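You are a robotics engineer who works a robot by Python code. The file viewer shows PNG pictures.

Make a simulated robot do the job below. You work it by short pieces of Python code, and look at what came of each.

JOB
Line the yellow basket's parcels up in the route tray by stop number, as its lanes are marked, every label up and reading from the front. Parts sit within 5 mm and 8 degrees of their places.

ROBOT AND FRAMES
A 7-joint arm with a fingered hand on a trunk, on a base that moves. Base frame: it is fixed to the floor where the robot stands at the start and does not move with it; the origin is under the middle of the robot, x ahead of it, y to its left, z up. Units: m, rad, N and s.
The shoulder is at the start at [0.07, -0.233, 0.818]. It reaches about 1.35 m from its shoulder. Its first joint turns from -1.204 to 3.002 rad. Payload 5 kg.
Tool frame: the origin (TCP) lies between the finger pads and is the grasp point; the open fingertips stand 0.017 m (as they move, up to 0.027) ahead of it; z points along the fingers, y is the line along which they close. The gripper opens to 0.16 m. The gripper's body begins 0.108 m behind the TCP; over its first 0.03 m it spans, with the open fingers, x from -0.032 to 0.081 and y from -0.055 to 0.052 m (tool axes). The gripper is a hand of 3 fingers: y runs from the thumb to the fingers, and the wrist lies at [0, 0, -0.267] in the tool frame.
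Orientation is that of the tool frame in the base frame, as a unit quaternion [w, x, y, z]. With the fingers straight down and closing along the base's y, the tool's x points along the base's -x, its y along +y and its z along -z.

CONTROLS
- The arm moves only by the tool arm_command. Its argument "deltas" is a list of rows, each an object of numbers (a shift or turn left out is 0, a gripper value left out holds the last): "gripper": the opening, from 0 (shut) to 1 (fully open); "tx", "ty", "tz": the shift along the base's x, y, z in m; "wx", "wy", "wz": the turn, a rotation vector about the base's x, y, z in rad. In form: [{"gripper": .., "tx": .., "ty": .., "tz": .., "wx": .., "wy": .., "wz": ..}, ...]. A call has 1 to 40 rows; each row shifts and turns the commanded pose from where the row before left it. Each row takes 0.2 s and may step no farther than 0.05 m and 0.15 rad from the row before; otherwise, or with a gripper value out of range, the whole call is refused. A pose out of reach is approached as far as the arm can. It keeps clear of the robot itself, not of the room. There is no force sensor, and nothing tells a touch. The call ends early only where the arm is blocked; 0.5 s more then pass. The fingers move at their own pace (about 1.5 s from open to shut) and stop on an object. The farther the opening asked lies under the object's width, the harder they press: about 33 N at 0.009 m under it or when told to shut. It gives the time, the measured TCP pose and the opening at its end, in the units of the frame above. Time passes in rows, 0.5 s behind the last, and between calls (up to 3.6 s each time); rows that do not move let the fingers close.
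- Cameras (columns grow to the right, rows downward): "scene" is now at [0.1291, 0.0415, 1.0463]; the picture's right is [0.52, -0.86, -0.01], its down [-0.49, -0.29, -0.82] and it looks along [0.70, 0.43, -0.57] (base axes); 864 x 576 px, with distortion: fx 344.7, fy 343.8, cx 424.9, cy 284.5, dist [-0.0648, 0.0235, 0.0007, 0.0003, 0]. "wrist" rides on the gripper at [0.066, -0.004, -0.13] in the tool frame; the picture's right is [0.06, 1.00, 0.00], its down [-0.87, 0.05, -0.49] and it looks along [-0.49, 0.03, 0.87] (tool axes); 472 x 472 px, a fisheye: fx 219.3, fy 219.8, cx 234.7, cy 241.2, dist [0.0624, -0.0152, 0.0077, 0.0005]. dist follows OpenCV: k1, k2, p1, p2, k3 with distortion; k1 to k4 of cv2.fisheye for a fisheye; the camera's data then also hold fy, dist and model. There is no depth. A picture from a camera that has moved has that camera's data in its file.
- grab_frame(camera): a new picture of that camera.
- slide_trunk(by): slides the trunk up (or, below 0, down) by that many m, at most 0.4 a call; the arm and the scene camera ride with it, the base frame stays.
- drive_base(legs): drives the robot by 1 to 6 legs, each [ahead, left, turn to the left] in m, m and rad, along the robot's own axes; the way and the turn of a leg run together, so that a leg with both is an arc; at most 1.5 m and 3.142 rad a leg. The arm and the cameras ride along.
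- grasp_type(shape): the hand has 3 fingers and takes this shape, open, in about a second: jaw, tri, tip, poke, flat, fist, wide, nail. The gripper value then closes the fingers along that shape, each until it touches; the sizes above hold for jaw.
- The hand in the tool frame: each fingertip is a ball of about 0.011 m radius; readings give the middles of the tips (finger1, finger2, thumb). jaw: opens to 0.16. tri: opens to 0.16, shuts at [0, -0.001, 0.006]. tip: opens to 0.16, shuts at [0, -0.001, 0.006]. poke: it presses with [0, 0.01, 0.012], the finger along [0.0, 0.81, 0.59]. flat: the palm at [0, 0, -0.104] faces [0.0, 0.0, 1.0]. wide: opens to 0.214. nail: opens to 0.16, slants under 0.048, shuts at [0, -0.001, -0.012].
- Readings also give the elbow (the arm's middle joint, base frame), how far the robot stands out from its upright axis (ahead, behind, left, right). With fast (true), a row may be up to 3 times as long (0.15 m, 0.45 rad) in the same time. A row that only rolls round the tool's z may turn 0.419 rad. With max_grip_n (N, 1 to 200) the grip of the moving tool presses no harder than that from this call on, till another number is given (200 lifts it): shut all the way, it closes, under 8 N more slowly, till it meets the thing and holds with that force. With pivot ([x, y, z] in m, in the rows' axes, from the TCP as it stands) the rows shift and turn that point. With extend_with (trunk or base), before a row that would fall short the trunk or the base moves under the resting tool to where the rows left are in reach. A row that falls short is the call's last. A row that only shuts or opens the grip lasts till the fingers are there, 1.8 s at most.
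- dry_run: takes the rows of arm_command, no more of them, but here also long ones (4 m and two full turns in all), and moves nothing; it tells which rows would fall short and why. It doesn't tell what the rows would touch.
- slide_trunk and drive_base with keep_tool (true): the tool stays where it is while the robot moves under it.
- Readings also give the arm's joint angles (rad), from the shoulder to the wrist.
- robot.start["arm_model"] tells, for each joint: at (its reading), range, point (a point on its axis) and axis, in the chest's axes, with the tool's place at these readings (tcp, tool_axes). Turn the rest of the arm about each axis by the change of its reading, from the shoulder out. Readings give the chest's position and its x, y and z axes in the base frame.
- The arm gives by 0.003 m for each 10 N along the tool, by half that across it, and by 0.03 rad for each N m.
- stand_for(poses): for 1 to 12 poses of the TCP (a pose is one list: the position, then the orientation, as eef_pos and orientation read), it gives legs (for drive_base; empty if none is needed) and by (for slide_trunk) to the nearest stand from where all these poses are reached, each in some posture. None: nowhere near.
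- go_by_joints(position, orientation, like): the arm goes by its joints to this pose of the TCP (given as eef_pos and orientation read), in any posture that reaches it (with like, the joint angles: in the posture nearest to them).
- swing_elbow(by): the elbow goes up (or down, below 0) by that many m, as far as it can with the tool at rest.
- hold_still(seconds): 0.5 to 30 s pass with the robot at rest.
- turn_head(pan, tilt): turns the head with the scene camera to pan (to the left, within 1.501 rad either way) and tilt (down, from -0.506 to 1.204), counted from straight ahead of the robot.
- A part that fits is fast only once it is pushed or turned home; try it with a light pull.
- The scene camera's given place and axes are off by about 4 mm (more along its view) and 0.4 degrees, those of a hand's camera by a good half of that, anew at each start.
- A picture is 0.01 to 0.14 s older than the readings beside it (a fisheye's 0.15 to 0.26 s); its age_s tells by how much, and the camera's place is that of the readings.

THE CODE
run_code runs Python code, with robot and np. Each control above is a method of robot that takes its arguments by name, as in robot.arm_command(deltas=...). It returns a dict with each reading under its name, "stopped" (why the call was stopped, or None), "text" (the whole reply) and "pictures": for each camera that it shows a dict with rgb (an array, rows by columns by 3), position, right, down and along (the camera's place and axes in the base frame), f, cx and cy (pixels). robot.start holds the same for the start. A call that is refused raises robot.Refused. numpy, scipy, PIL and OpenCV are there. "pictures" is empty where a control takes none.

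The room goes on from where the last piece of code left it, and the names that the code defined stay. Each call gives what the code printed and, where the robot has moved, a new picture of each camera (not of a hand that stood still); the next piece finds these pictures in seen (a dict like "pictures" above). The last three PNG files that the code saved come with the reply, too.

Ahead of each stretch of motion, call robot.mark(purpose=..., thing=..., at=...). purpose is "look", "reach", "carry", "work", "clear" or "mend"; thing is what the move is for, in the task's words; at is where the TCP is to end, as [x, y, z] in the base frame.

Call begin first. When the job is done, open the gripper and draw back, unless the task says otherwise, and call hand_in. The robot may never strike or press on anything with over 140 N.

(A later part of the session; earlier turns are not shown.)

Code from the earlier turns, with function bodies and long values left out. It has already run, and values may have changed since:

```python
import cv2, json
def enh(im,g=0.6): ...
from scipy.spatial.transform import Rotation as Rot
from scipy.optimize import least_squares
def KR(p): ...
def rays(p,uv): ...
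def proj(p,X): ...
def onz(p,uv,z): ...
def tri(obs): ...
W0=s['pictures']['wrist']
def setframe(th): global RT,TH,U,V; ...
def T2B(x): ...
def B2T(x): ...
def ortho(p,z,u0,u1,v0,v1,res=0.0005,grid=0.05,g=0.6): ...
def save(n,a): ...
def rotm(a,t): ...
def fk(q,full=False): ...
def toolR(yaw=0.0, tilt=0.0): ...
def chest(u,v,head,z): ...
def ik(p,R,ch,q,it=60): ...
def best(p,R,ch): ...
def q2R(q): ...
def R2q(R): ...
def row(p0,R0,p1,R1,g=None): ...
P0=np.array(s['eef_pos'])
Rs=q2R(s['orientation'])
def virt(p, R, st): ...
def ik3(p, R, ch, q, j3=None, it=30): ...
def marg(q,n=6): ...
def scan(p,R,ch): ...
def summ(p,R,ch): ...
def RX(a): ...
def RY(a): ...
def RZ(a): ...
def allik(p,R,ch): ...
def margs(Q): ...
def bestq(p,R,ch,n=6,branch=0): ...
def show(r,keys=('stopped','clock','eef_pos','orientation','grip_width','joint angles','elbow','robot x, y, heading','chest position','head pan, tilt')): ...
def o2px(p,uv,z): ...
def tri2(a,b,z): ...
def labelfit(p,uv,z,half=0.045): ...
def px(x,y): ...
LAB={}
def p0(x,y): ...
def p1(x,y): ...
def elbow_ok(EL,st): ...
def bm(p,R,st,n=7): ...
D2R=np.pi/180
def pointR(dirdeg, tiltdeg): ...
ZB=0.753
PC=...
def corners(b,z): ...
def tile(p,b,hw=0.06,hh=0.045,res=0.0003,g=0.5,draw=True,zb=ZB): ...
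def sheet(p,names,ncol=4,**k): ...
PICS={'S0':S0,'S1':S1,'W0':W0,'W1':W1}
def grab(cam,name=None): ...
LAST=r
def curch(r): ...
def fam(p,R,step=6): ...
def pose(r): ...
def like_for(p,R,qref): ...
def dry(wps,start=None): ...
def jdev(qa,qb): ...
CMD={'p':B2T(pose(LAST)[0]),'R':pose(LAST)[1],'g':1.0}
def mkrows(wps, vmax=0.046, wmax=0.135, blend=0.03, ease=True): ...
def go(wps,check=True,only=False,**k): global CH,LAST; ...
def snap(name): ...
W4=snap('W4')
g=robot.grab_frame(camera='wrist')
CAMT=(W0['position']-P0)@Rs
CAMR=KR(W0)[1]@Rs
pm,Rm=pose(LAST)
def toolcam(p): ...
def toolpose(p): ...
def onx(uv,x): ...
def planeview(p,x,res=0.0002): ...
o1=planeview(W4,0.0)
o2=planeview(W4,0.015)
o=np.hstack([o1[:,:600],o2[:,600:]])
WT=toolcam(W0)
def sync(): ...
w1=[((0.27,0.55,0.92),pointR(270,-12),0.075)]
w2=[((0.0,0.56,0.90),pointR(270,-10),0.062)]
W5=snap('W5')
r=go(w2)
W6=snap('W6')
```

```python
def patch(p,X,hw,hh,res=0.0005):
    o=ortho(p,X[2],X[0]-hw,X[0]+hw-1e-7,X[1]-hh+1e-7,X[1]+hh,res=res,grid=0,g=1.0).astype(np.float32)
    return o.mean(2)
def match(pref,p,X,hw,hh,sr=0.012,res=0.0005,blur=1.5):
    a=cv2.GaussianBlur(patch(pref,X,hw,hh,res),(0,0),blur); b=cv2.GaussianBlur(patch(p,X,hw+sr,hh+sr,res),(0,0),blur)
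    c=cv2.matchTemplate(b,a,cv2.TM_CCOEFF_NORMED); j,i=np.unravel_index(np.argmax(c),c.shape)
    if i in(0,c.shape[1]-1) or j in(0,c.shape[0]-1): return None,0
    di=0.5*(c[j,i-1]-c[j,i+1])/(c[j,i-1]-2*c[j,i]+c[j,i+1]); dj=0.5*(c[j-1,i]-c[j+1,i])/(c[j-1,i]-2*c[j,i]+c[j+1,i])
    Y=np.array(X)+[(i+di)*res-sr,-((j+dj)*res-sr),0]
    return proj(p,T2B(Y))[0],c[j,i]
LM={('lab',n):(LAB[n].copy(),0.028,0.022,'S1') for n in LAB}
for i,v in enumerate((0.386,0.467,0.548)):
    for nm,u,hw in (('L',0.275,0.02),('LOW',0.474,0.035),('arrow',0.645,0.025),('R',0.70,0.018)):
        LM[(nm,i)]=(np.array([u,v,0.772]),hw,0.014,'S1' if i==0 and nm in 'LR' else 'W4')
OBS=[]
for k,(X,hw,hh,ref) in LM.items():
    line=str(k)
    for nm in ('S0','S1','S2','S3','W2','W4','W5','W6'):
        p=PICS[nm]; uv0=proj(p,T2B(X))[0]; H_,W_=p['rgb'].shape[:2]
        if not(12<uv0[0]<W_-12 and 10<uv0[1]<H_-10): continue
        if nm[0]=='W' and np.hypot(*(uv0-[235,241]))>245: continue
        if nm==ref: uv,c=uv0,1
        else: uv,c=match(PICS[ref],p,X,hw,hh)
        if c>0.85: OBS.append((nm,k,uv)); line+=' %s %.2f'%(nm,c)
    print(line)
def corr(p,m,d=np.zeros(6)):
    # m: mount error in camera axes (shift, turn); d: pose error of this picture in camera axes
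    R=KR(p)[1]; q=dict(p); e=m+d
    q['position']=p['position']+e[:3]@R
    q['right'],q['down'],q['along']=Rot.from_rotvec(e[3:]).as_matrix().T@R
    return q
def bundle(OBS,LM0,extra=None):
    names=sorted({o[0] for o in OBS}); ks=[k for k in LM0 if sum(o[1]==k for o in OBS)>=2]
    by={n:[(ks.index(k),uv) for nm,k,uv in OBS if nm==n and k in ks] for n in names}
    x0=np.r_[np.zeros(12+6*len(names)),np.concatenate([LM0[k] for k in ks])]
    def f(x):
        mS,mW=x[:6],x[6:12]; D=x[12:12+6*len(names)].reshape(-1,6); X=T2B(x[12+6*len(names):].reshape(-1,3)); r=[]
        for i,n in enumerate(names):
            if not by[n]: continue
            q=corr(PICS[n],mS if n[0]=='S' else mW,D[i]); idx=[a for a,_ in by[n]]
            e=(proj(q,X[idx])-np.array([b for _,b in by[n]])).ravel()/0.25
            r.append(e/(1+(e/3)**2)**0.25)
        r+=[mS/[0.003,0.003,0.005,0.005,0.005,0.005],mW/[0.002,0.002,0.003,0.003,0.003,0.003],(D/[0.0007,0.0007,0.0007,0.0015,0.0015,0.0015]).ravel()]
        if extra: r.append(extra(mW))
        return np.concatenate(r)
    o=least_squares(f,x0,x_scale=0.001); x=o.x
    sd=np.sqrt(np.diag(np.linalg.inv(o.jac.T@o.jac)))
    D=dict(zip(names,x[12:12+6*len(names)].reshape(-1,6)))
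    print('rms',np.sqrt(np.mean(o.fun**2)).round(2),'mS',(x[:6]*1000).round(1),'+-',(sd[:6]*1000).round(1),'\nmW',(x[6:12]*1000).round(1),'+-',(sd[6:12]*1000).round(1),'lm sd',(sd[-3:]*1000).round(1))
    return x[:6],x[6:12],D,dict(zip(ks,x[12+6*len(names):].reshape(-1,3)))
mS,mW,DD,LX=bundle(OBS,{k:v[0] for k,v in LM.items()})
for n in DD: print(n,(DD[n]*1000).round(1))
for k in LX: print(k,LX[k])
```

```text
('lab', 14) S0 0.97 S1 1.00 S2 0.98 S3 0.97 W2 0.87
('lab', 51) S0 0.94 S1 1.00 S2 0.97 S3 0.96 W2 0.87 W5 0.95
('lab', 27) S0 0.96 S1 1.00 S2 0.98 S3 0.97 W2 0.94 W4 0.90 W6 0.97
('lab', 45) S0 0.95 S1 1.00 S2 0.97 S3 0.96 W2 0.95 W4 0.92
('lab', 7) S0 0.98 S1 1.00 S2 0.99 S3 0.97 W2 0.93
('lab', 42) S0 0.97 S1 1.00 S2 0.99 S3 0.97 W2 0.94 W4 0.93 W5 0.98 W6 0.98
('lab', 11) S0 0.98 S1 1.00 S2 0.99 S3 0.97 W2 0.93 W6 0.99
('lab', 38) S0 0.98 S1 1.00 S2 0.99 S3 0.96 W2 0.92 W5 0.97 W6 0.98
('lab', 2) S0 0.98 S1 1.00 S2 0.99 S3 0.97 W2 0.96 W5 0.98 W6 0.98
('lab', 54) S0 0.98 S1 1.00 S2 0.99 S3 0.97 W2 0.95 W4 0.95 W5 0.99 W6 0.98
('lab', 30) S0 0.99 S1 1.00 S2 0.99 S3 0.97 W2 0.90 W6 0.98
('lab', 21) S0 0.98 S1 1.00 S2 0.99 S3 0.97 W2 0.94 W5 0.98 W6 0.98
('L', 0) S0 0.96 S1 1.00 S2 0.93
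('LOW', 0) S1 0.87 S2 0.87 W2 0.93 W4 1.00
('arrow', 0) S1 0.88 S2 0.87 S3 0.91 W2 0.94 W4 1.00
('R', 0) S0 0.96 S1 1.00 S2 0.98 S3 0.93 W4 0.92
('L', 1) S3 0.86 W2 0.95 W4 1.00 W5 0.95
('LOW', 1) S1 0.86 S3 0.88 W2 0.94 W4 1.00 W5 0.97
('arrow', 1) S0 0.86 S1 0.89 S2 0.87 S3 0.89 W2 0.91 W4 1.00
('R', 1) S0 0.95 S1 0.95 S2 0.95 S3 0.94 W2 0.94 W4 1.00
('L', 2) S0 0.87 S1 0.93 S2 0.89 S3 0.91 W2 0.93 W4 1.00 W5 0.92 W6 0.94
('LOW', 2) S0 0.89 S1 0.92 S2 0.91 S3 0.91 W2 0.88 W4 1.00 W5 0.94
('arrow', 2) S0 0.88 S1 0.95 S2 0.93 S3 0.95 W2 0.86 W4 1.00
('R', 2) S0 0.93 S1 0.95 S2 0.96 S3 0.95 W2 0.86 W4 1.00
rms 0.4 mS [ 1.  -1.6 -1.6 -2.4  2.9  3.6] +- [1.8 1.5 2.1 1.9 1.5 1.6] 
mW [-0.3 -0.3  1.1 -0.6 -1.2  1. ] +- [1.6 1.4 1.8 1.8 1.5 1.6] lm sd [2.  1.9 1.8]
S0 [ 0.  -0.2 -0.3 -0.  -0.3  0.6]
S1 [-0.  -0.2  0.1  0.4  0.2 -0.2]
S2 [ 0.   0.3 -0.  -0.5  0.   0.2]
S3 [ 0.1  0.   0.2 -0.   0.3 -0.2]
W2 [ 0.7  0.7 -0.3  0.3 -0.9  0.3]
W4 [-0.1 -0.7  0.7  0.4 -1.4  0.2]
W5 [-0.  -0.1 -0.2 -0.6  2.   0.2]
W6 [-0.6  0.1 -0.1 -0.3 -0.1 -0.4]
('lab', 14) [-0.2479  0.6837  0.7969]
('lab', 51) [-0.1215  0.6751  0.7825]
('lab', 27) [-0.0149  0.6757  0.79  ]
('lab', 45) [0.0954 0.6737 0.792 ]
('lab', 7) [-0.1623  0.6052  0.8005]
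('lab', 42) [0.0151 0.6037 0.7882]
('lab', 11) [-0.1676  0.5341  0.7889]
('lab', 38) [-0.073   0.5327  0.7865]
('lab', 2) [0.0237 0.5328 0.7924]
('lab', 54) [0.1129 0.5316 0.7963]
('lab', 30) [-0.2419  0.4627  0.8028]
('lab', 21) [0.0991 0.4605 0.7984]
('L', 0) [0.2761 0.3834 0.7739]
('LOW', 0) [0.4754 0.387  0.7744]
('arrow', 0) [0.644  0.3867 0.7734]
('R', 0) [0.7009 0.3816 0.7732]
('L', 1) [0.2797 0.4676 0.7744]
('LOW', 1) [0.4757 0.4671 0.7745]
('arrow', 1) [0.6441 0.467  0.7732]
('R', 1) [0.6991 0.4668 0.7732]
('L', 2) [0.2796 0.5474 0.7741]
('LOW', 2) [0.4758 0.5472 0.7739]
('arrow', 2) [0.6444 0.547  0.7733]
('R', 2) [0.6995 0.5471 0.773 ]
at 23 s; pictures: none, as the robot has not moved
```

```python
def cal(n):
    return corr(PICS[n],mS if n[0]=='S' else mW,DD.get(n,np.zeros(6)))
RE=0.005
sph=np.array([[np.cos(a)*np.cos(b),np.sin(a)*np.cos(b),np.sin(b)] for a in np.linspace(0,2*np.pi,16,endpoint=False) for b in np.linspace(-np.pi/2,np.pi/2,9)])
def boxpts(b,zb,r=RE):
    u,v,y,L,D,zt=b; Rz=rotm([0,0,1],y*D2R); P=[]
    ts=np.linspace(-1,1,2)
    for a in ts:
        for e in ts:
            for z in(zb+r,zt-r): P.append(Rz@[a*(L/2-r),e*(D/2-r),0]+[u,v,z])
    return (np.array(P)[:,None]+r*sph[None]).reshape(-1,3)
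def sil(p,b,zb,step=0.002):
    # outline of a rounded box, as points on the plane of its top, with outward normals
    c=B2T(p['position']); P=boxpts(b,zb); t=(b[5]-c[2])/(P[:,2]-c[2]); Q=c[:2]+(P[:,:2]-c[:2])*t[:,None]
    from scipy.spatial import ConvexHull
    h=ConvexHull(Q).vertices; Q=Q[h]; Z=P[h,2]; Qn=np.roll(Q,-1,0); Zn=np.roll(Z,-1); out=[]
    for a,e,za,ze in zip(Q,Qn,Z,Zn):
        l=np.linalg.norm(e-a); n=np.array([(e-a)[1],-(e-a)[0]])/max(l,1e-9); k=max(int(l/step),1)
        for t in (np.arange(k)+0.5)/k: out.append(np.r_[a+(e-a)*t,n,za+(ze-za)*t,l])
    return np.array(out)
def tile(p,b,hw=0.06,hh=0.045,res=0.0003,g=0.5,draw=True,zb=None):
    zb=ZB if zb is None else zb
    u0,v1=b[0]-hw,b[1]+hh
    o=ortho(p,b[5],u0,b[0]+hw-1e-6,b[1]-hh+1e-6,v1,res=res,grid=0,g=g)
    if draw:
        S=sil(p,b,zb,0.004); last=np.array([9,9.])
        for q in S:
            if np.linalg.norm(q[:2]-last)<0.003: continue
            last=q[:2]; cv2.circle(o,(int(round((q[0]-u0)/res)),int(round((v1-q[1])/res))),1,(0,255,255),-1)
    return o
ZB=0.755
for n in PC:
    b=PC[n]; b[0]+=0.002; b[1]-=0.0015; b[4]=0.053
    b[5]=LX[('lab',n)][2]-0.0003 if not isinstance(n,str) else b[5]+0.002
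PC['U1'][5]=0.793; PC['U3'][5]=0.781; PC['U2'][5]=0.784
def yel(p):
    a=cv2.GaussianBlur(p['rgb'].astype(np.float32),(0,0),0.6); return ((a[...,0]+a[...,1])/2-a[...,2])
def samp(img,uv): 
    uv=uv.astype(np.float32); return cv2.remap(img,uv[...,0],uv[...,1],cv2.INTER_LINEAR)
def edges(p,Y,b,zb,sr=0.004):
    S=sil(p,b,zb); S=S[S[:,5]>0.012]; ts=np.arange(-sr-0.002,sr+0.00201,0.00025)
    P=S[:,None,:2]+S[:,None,2:4]*ts[None,:,None]
    uv=proj(p,T2B(np.c_[P.reshape(-1,2),np.full(P.shape[0]*P.shape[1],b[5])])).reshape(len(S),len(ts),2)
    pr=samp(Y,uv); ins=pr[:,:6].mean(1); out=pr[:,-6:].mean(1)
    ok=(out>22)&(ins<0.3*out)&(S[:,4]>b[5]-0.008)
    f=np.clip((pr-ins[:,None])/np.maximum(out-ins,1)[:,None],0,1); off=ts[-1]-f.sum(1)*0.00025+0.000125
    return S[ok],off[ok]
def fitbox(n,views,fixz,zb=None,it=4,b0=None):
    zb=ZB if zb is None else zb
    b=np.array(PC[n] if b0 is None else b0,float); prior=b.copy(); prior[4]=0.053
    sig=np.array([0.004,0.004,2.0,0.005,0.0012,0.0002 if fixz else 0.004]); hs=np.array([1e-4,1e-4,0.1,1e-4,1e-4,1e-4])
    for k in range(it):
        data=[]
        for p,Y,w in views:
            S,off=edges(p,Y,b,zb)
            if len(S): 
                E=np.c_[S[:,:2]+S[:,2:4]*off[:,None],np.full(len(S),b[5])]; c=B2T(p['position']); data.append((c,E,S[:,2:4],w))
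        def f(x):
            r=[(x-prior)/sig]; P=boxpts(x,zb)
            for c,E,N,w in data:
                t=(E[0,2]-c[2])/(P[:,2]-c[2]); Q=c[:2]+(P[:,:2]-c[:2])*t[:,None]
                Nn=N@rotm([0,0,1],(x[2]-b[2])*D2R)[:2,:2].T
                e=((Q@Nn.T).max(0)-(E[:,:2]*Nn).sum(1))/(w*0.001); r.append(e/(1+e**2)**0.25*0.6)
            return np.concatenate(r)
        o=least_squares(f,b,x_scale=hs,diff_step=None); b=o.x
    sd=np.sqrt(np.diag(np.linalg.inv(o.jac.T@o.jac)))
    return b,sd,sum(len(d[1]) for d in data)
VW=[(cal(n),yel(PICS[n]),w) for n,w in (('S0',1.0),('S1',1.0),('S2',1.0),('S3',1.6),('W6',0.7),('W5',0.8))]
FIT={}
for n in PC:
    b,sd,k=fitbox(n,VW,not isinstance(n,str)); FIT[n]=b
    print('%4s'%n,'u %.4f v %.4f yaw %5.1f L %.4f D %.4f top %.4f'%tuple(b),' sd',(sd*[1e3,1e3,1,1e3,1e3,1e3]).round(1),k)
PC={n:list(FIT[n]) for n in FIT}
save('a.png',sheet(cal('S2'),list(PC))); save('b.png',sheet(cal('W6'),list(PC)))
```

```text
14 u -0.2469 v 0.6812 yaw   0.5 L 0.0980 D 0.0526 top 0.7966  sd [0.9 0.6 0.3 1.8 1.1 0.2] 233
  51 u -0.1211 v 0.6738 yaw  -3.0 L 0.0829 D 0.0529 top 0.7822  sd [0.6 0.6 0.5 1.3 1.2 0.2] 205
  27 u -0.0150 v 0.6752 yaw   0.8 L 0.0773 D 0.0527 top 0.7896  sd [0.1 0.7 0.5 0.3 1.1 0.2] 242
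  45 u 0.0961 v 0.6762 yaw   0.8 L 0.0958 D 0.0532 top 0.7917  sd [0.2 0.6 0.4 0.4 1.1 0.2] 250
  U1 u -0.2538 v 0.6038 yaw  -1.7 L 0.0626 D 0.0527 top 0.7968  sd [2.2 0.8 0.7 4.3 1.  0.9] 93
   7 u -0.1611 v 0.6048 yaw   2.9 L 0.0700 D 0.0531 top 0.8002  sd [4.  0.7 1.2 5.  1.2 0.2] 54
  U2 u -0.0727 v 0.6040 yaw   3.8 L 0.0624 D 0.0536 top 0.7836  sd [0.9 0.6 0.7 1.8 0.9 0.4] 128
  42 u 0.0156 v 0.6031 yaw   0.8 L 0.0730 D 0.0530 top 0.7879  sd [0.2 0.7 0.6 0.3 1.2 0.2] 170
  U3 u 0.1080 v 0.6051 yaw  -1.3 L 0.0753 D 0.0534 top 0.7811  sd [0.2 1.  0.6 0.4 1.1 0.7] 159
  U4 u -0.2540 v 0.5339 yaw   2.5 L 0.0608 D 0.0526 top 0.8020  sd [2.1 0.6 0.7 4.2 1.  0.5] 114
  11 u -0.1680 v 0.5345 yaw   0.0 L 0.0575 D 0.0529 top 0.7886  sd [2.1 0.6 0.9 4.2 0.9 0.2] 79
  38 u -0.0732 v 0.5322 yaw  -3.5 L 0.0797 D 0.0527 top 0.7863  sd [0.5 0.6 0.6 0.9 1.1 0.2] 115
   2 u 0.0237 v 0.5322 yaw  -2.2 L 0.0679 D 0.0528 top 0.7921  sd [0.2 0.7 0.6 0.3 1.2 0.2] 170
  54 u 0.1136 v 0.5307 yaw   1.3 L 0.0593 D 0.0529 top 0.7959  sd [1.8 0.5 0.7 3.7 0.9 0.2] 129
  30 u -0.2407 v 0.4637 yaw  -1.9 L 0.0910 D 0.0531 top 0.8027  sd [0.9 0.6 0.7 1.8 1.  0.2] 133
  U5 u -0.1275 v 0.4630 yaw   2.5 L 0.0888 D 0.0530 top 0.7841  sd [2.1 0.8 0.7 4.2 1.1 0.7] 96
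  U6 u -0.0101 v 0.4627 yaw   1.1 L 0.0888 D 0.0537 top 0.7970  sd [0.2 0.4 0.6 0.4 0.7 0.5] 170
  21 u 0.1006 v 0.4613 yaw  -2.1 L 0.0843 D 0.0530 top 0.7980  sd [0.2 0.6 0.4 0.4 1.1 0.2] 192
at 23 s; pictures: a.png, b.png
```

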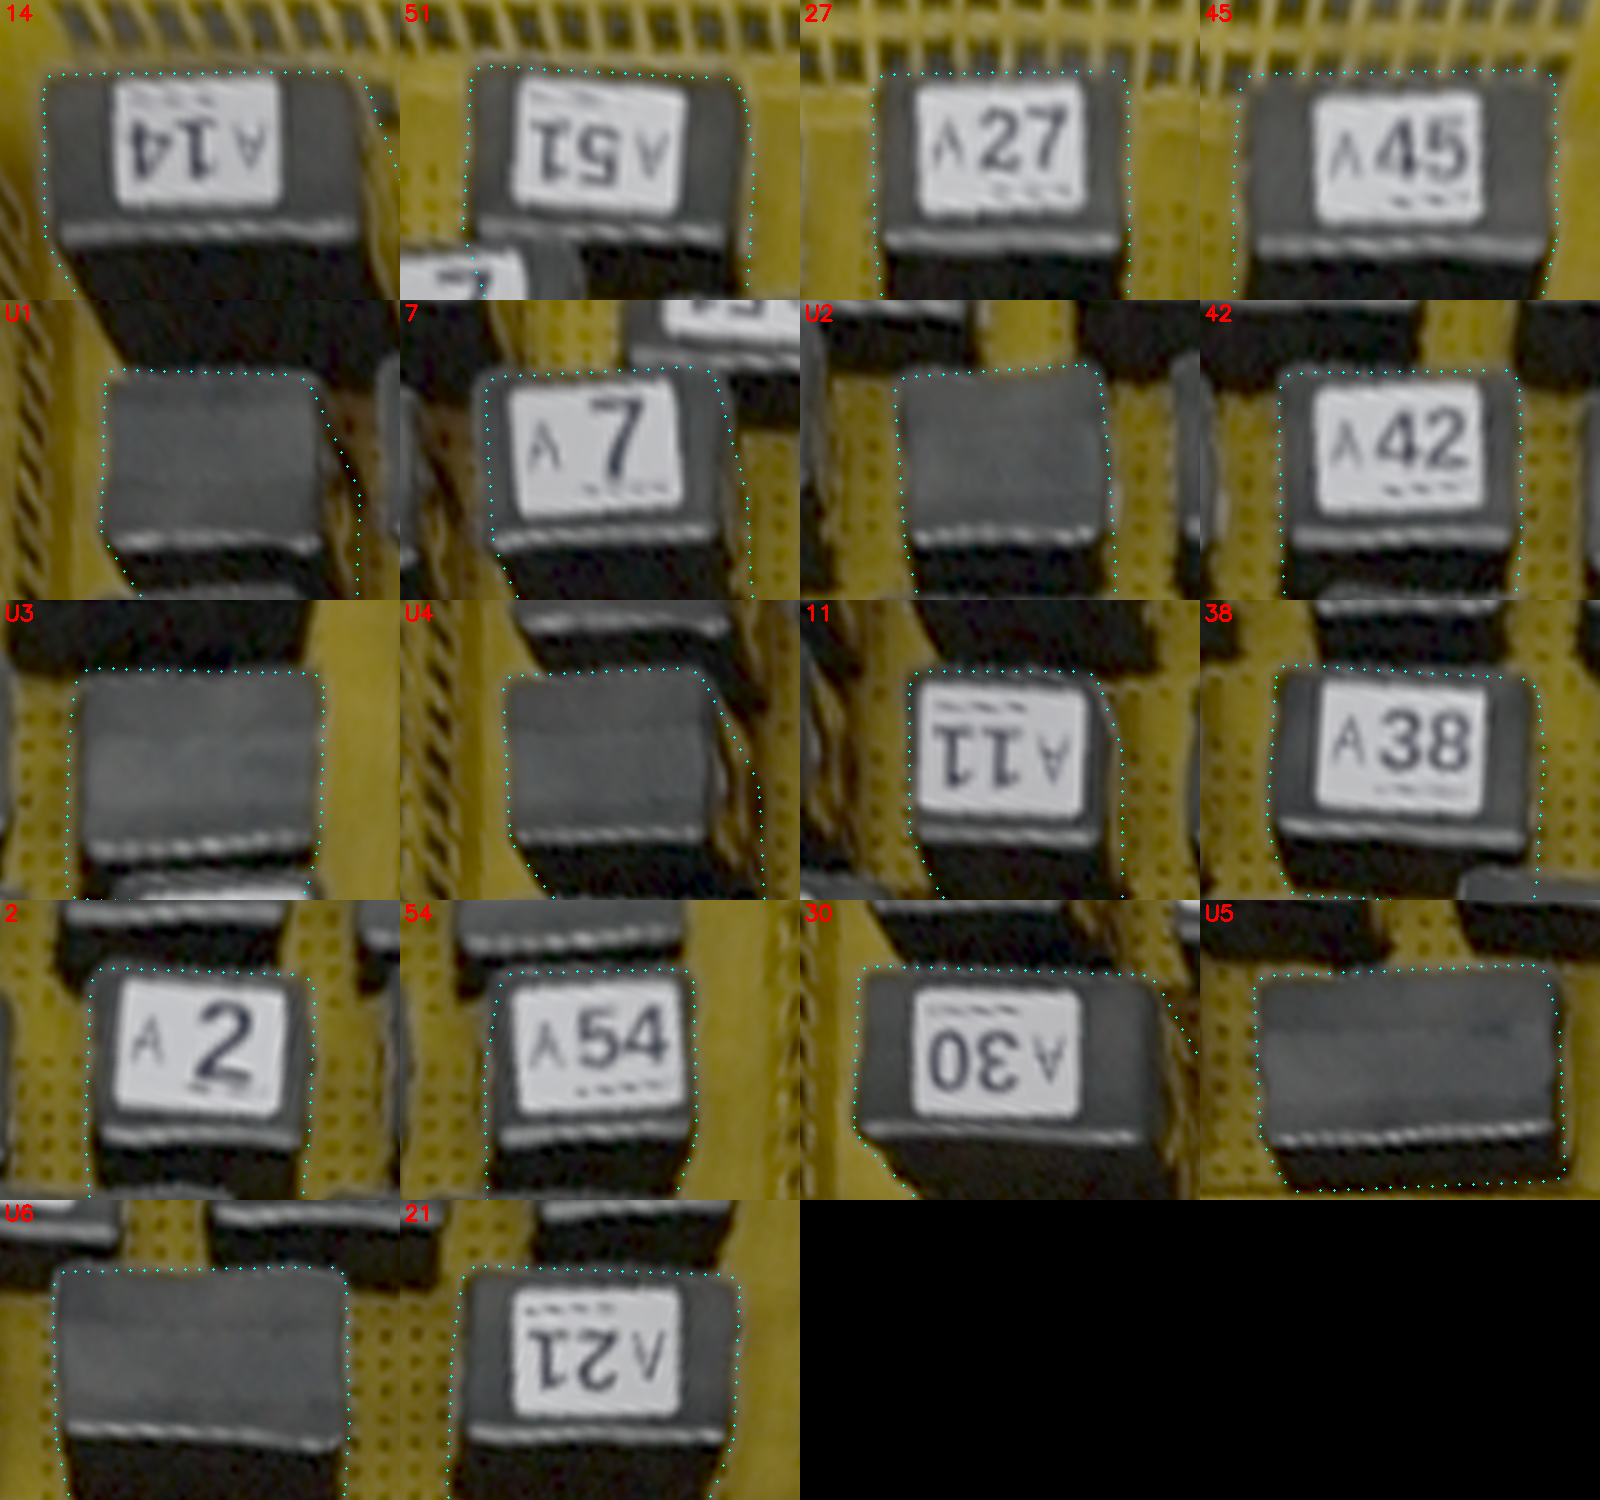

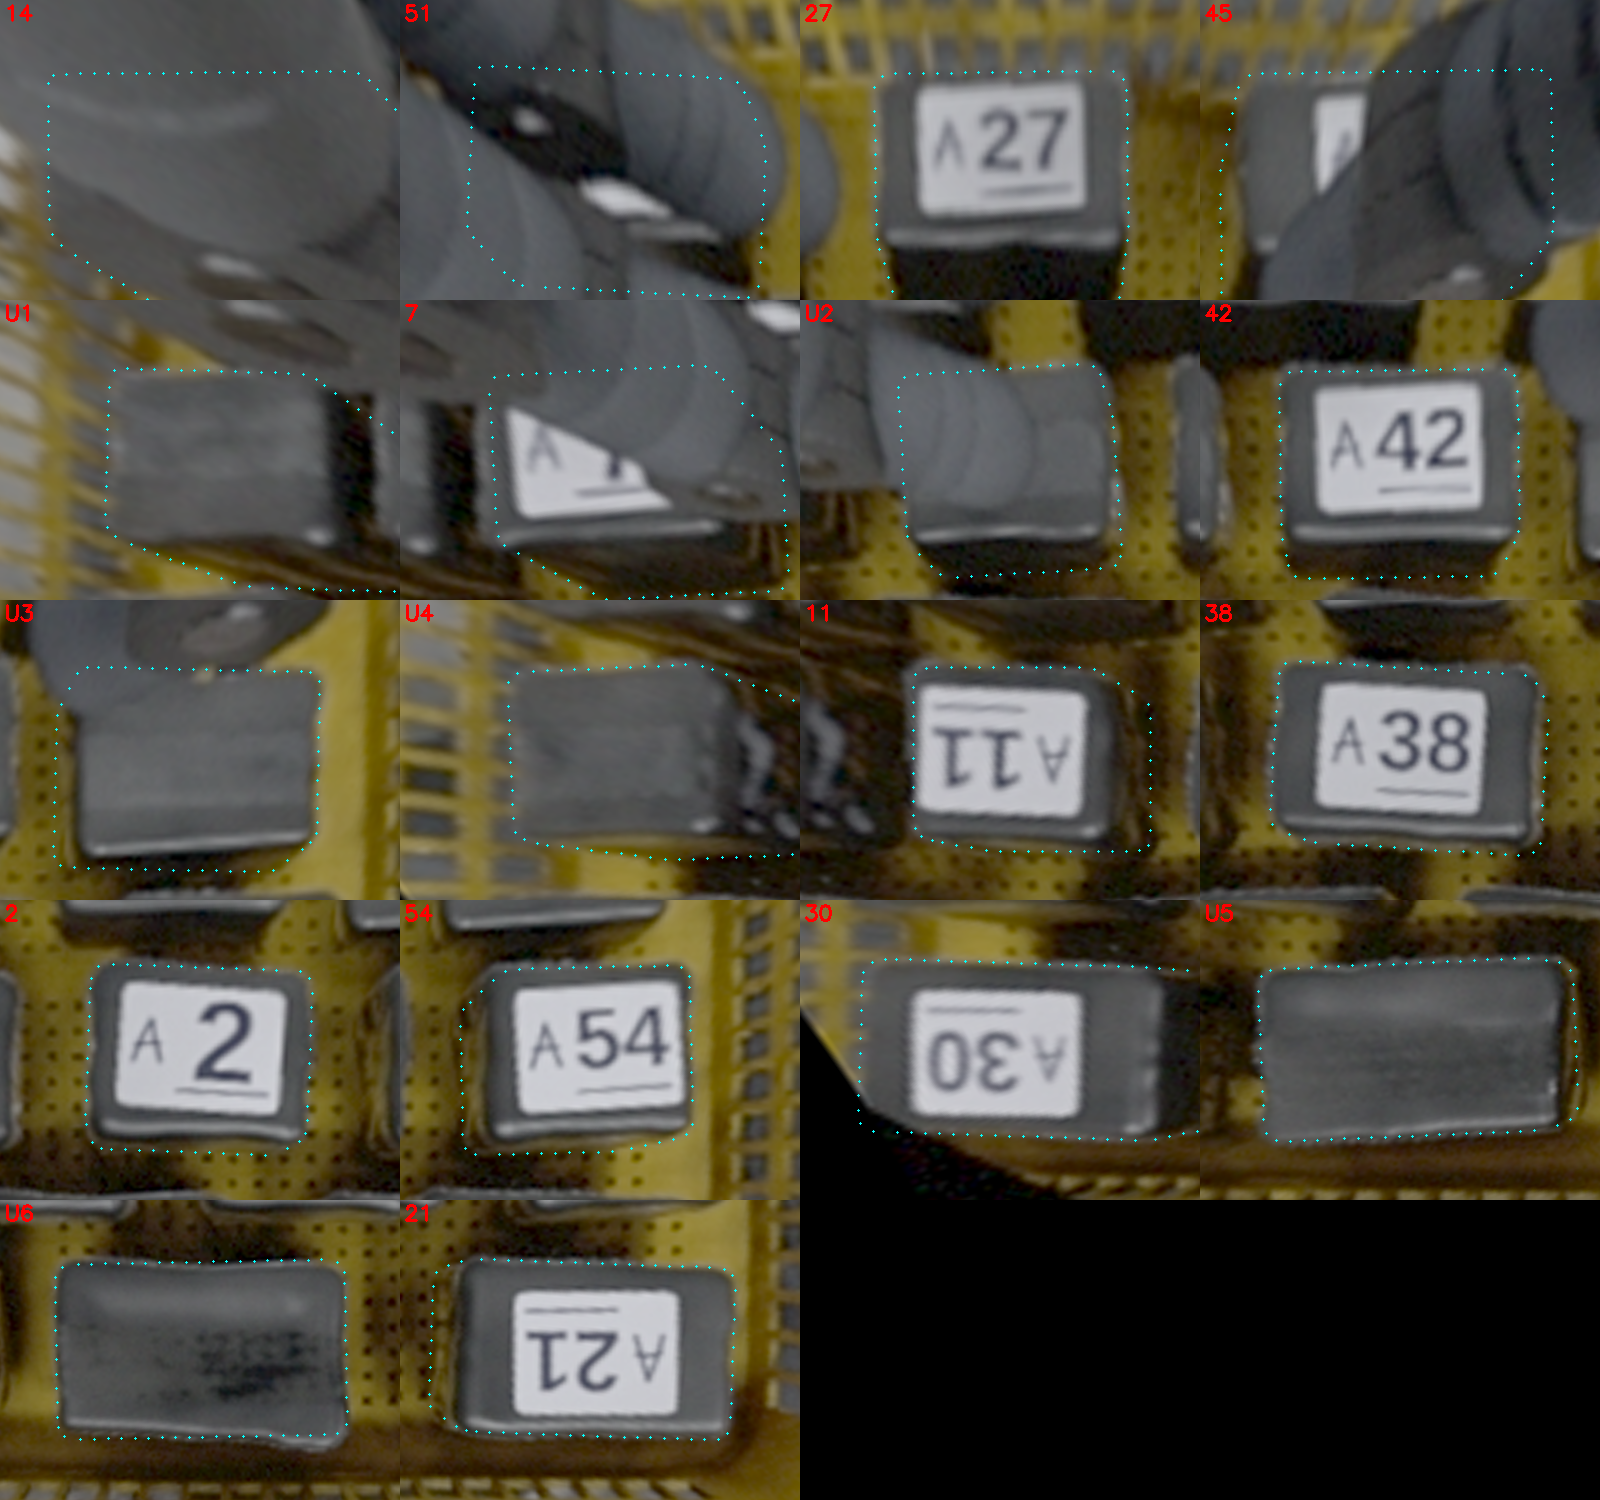

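```python
def toolcam(p):
    q=dict(p); q['position']=CAMT; q['right'],q['down'],q['along']=CAMR; return corr(q,mW)
# better mean of the nominal mount from all readings with pictures
for nm,pts in (('W0',[(1135,650),(1210,750),(280,670),(235,770)]),('W4',[(1045,635),(1190,742),(400,668),(220,765)]),('W5',[(1032,630),(1172,737),(412,668),(220,765)]),('W6',[(1005,625),(1152,725),(440,665),(235,765)])):
    WT=toolcam(PICS[nm]); print(nm,[onx(a,x)[1:].round(4).tolist() for a,x in zip(pts,(0.026,0.028,0.012,0.016))])
def vslice(p,axis,c,a0,a1,z0=0.74,z1=0.84,res=0.0003,g=0.7):
    As=np.arange(a0,a1,res); zs=np.arange(z1,z0,-res); aa,zz=np.meshgrid(As,zs)
    X=np.c_[aa.ravel(),np.full(aa.size,c),zz.ravel()] if axis=='u' else np.c_[np.full(aa.size,c),aa.ravel(),zz.ravel()]
    m=proj(p,T2B(X)).astype(np.float32).reshape(len(zs),len(As),2)
    o=np.ascontiguousarray(cv2.remap(enh(p['rgb'],g),m[...,0],m[...,1],cv2.INTER_CUBIC))
    for a in np.arange(np.ceil(a0*100)/100,a1,0.01):
        x=int(round((a-a0)/res)); 
        if round(a*100)%2==0: cv2.putText(o,'%.2f'%a,(x-16,12),0,0.4,(0,255,255),1)
        for z in np.arange(z0,z1,0.01): cv2.drawMarker(o,(x,int(round((z1-z)/res))),(255,0,0) if abs(z-0.8)<1e-6 else (0,255,255),0,5,1)
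    return o
# sections across v through the basket (u=0.045) and the tray (u=0.265), seen from three cameras
save('a.png',np.vstack([vslice(cal(n),'v',0.035,0.36,0.80) for n in ('S0','S2','S3','W6')]))
save('b.png',np.vstack([vslice(cal(n),'v',0.50,0.35,0.65,0.745,0.795,res=0.0002) for n in ('S0','S2','W2','W4','W5')]))
save('c.png',np.vstack([vslice(cal(n),'u',0.57,-0.39,0.29,res=0.0004) for n in ('S0','S2','W2','W5','W6')]))
```

```text
W0 [[0.0875, -0.0152], [0.0716, -0.0596], [-0.0896, -0.0184], [-0.0707, -0.0598]]
W4 [[0.0662, -0.0124], [0.0691, -0.0575], [-0.0626, -0.0155], [-0.0743, -0.0589]]
W5 [[0.0642, -0.0102], [0.0663, -0.0563], [-0.06, -0.0153], [-0.0743, -0.0589]]
W6 [[0.0585, -0.0089], [0.0647, -0.0529], [-0.0547, -0.0134], [-0.0716, -0.0585]]
at 23 s; pictures: a.png, b.png, c.png
```

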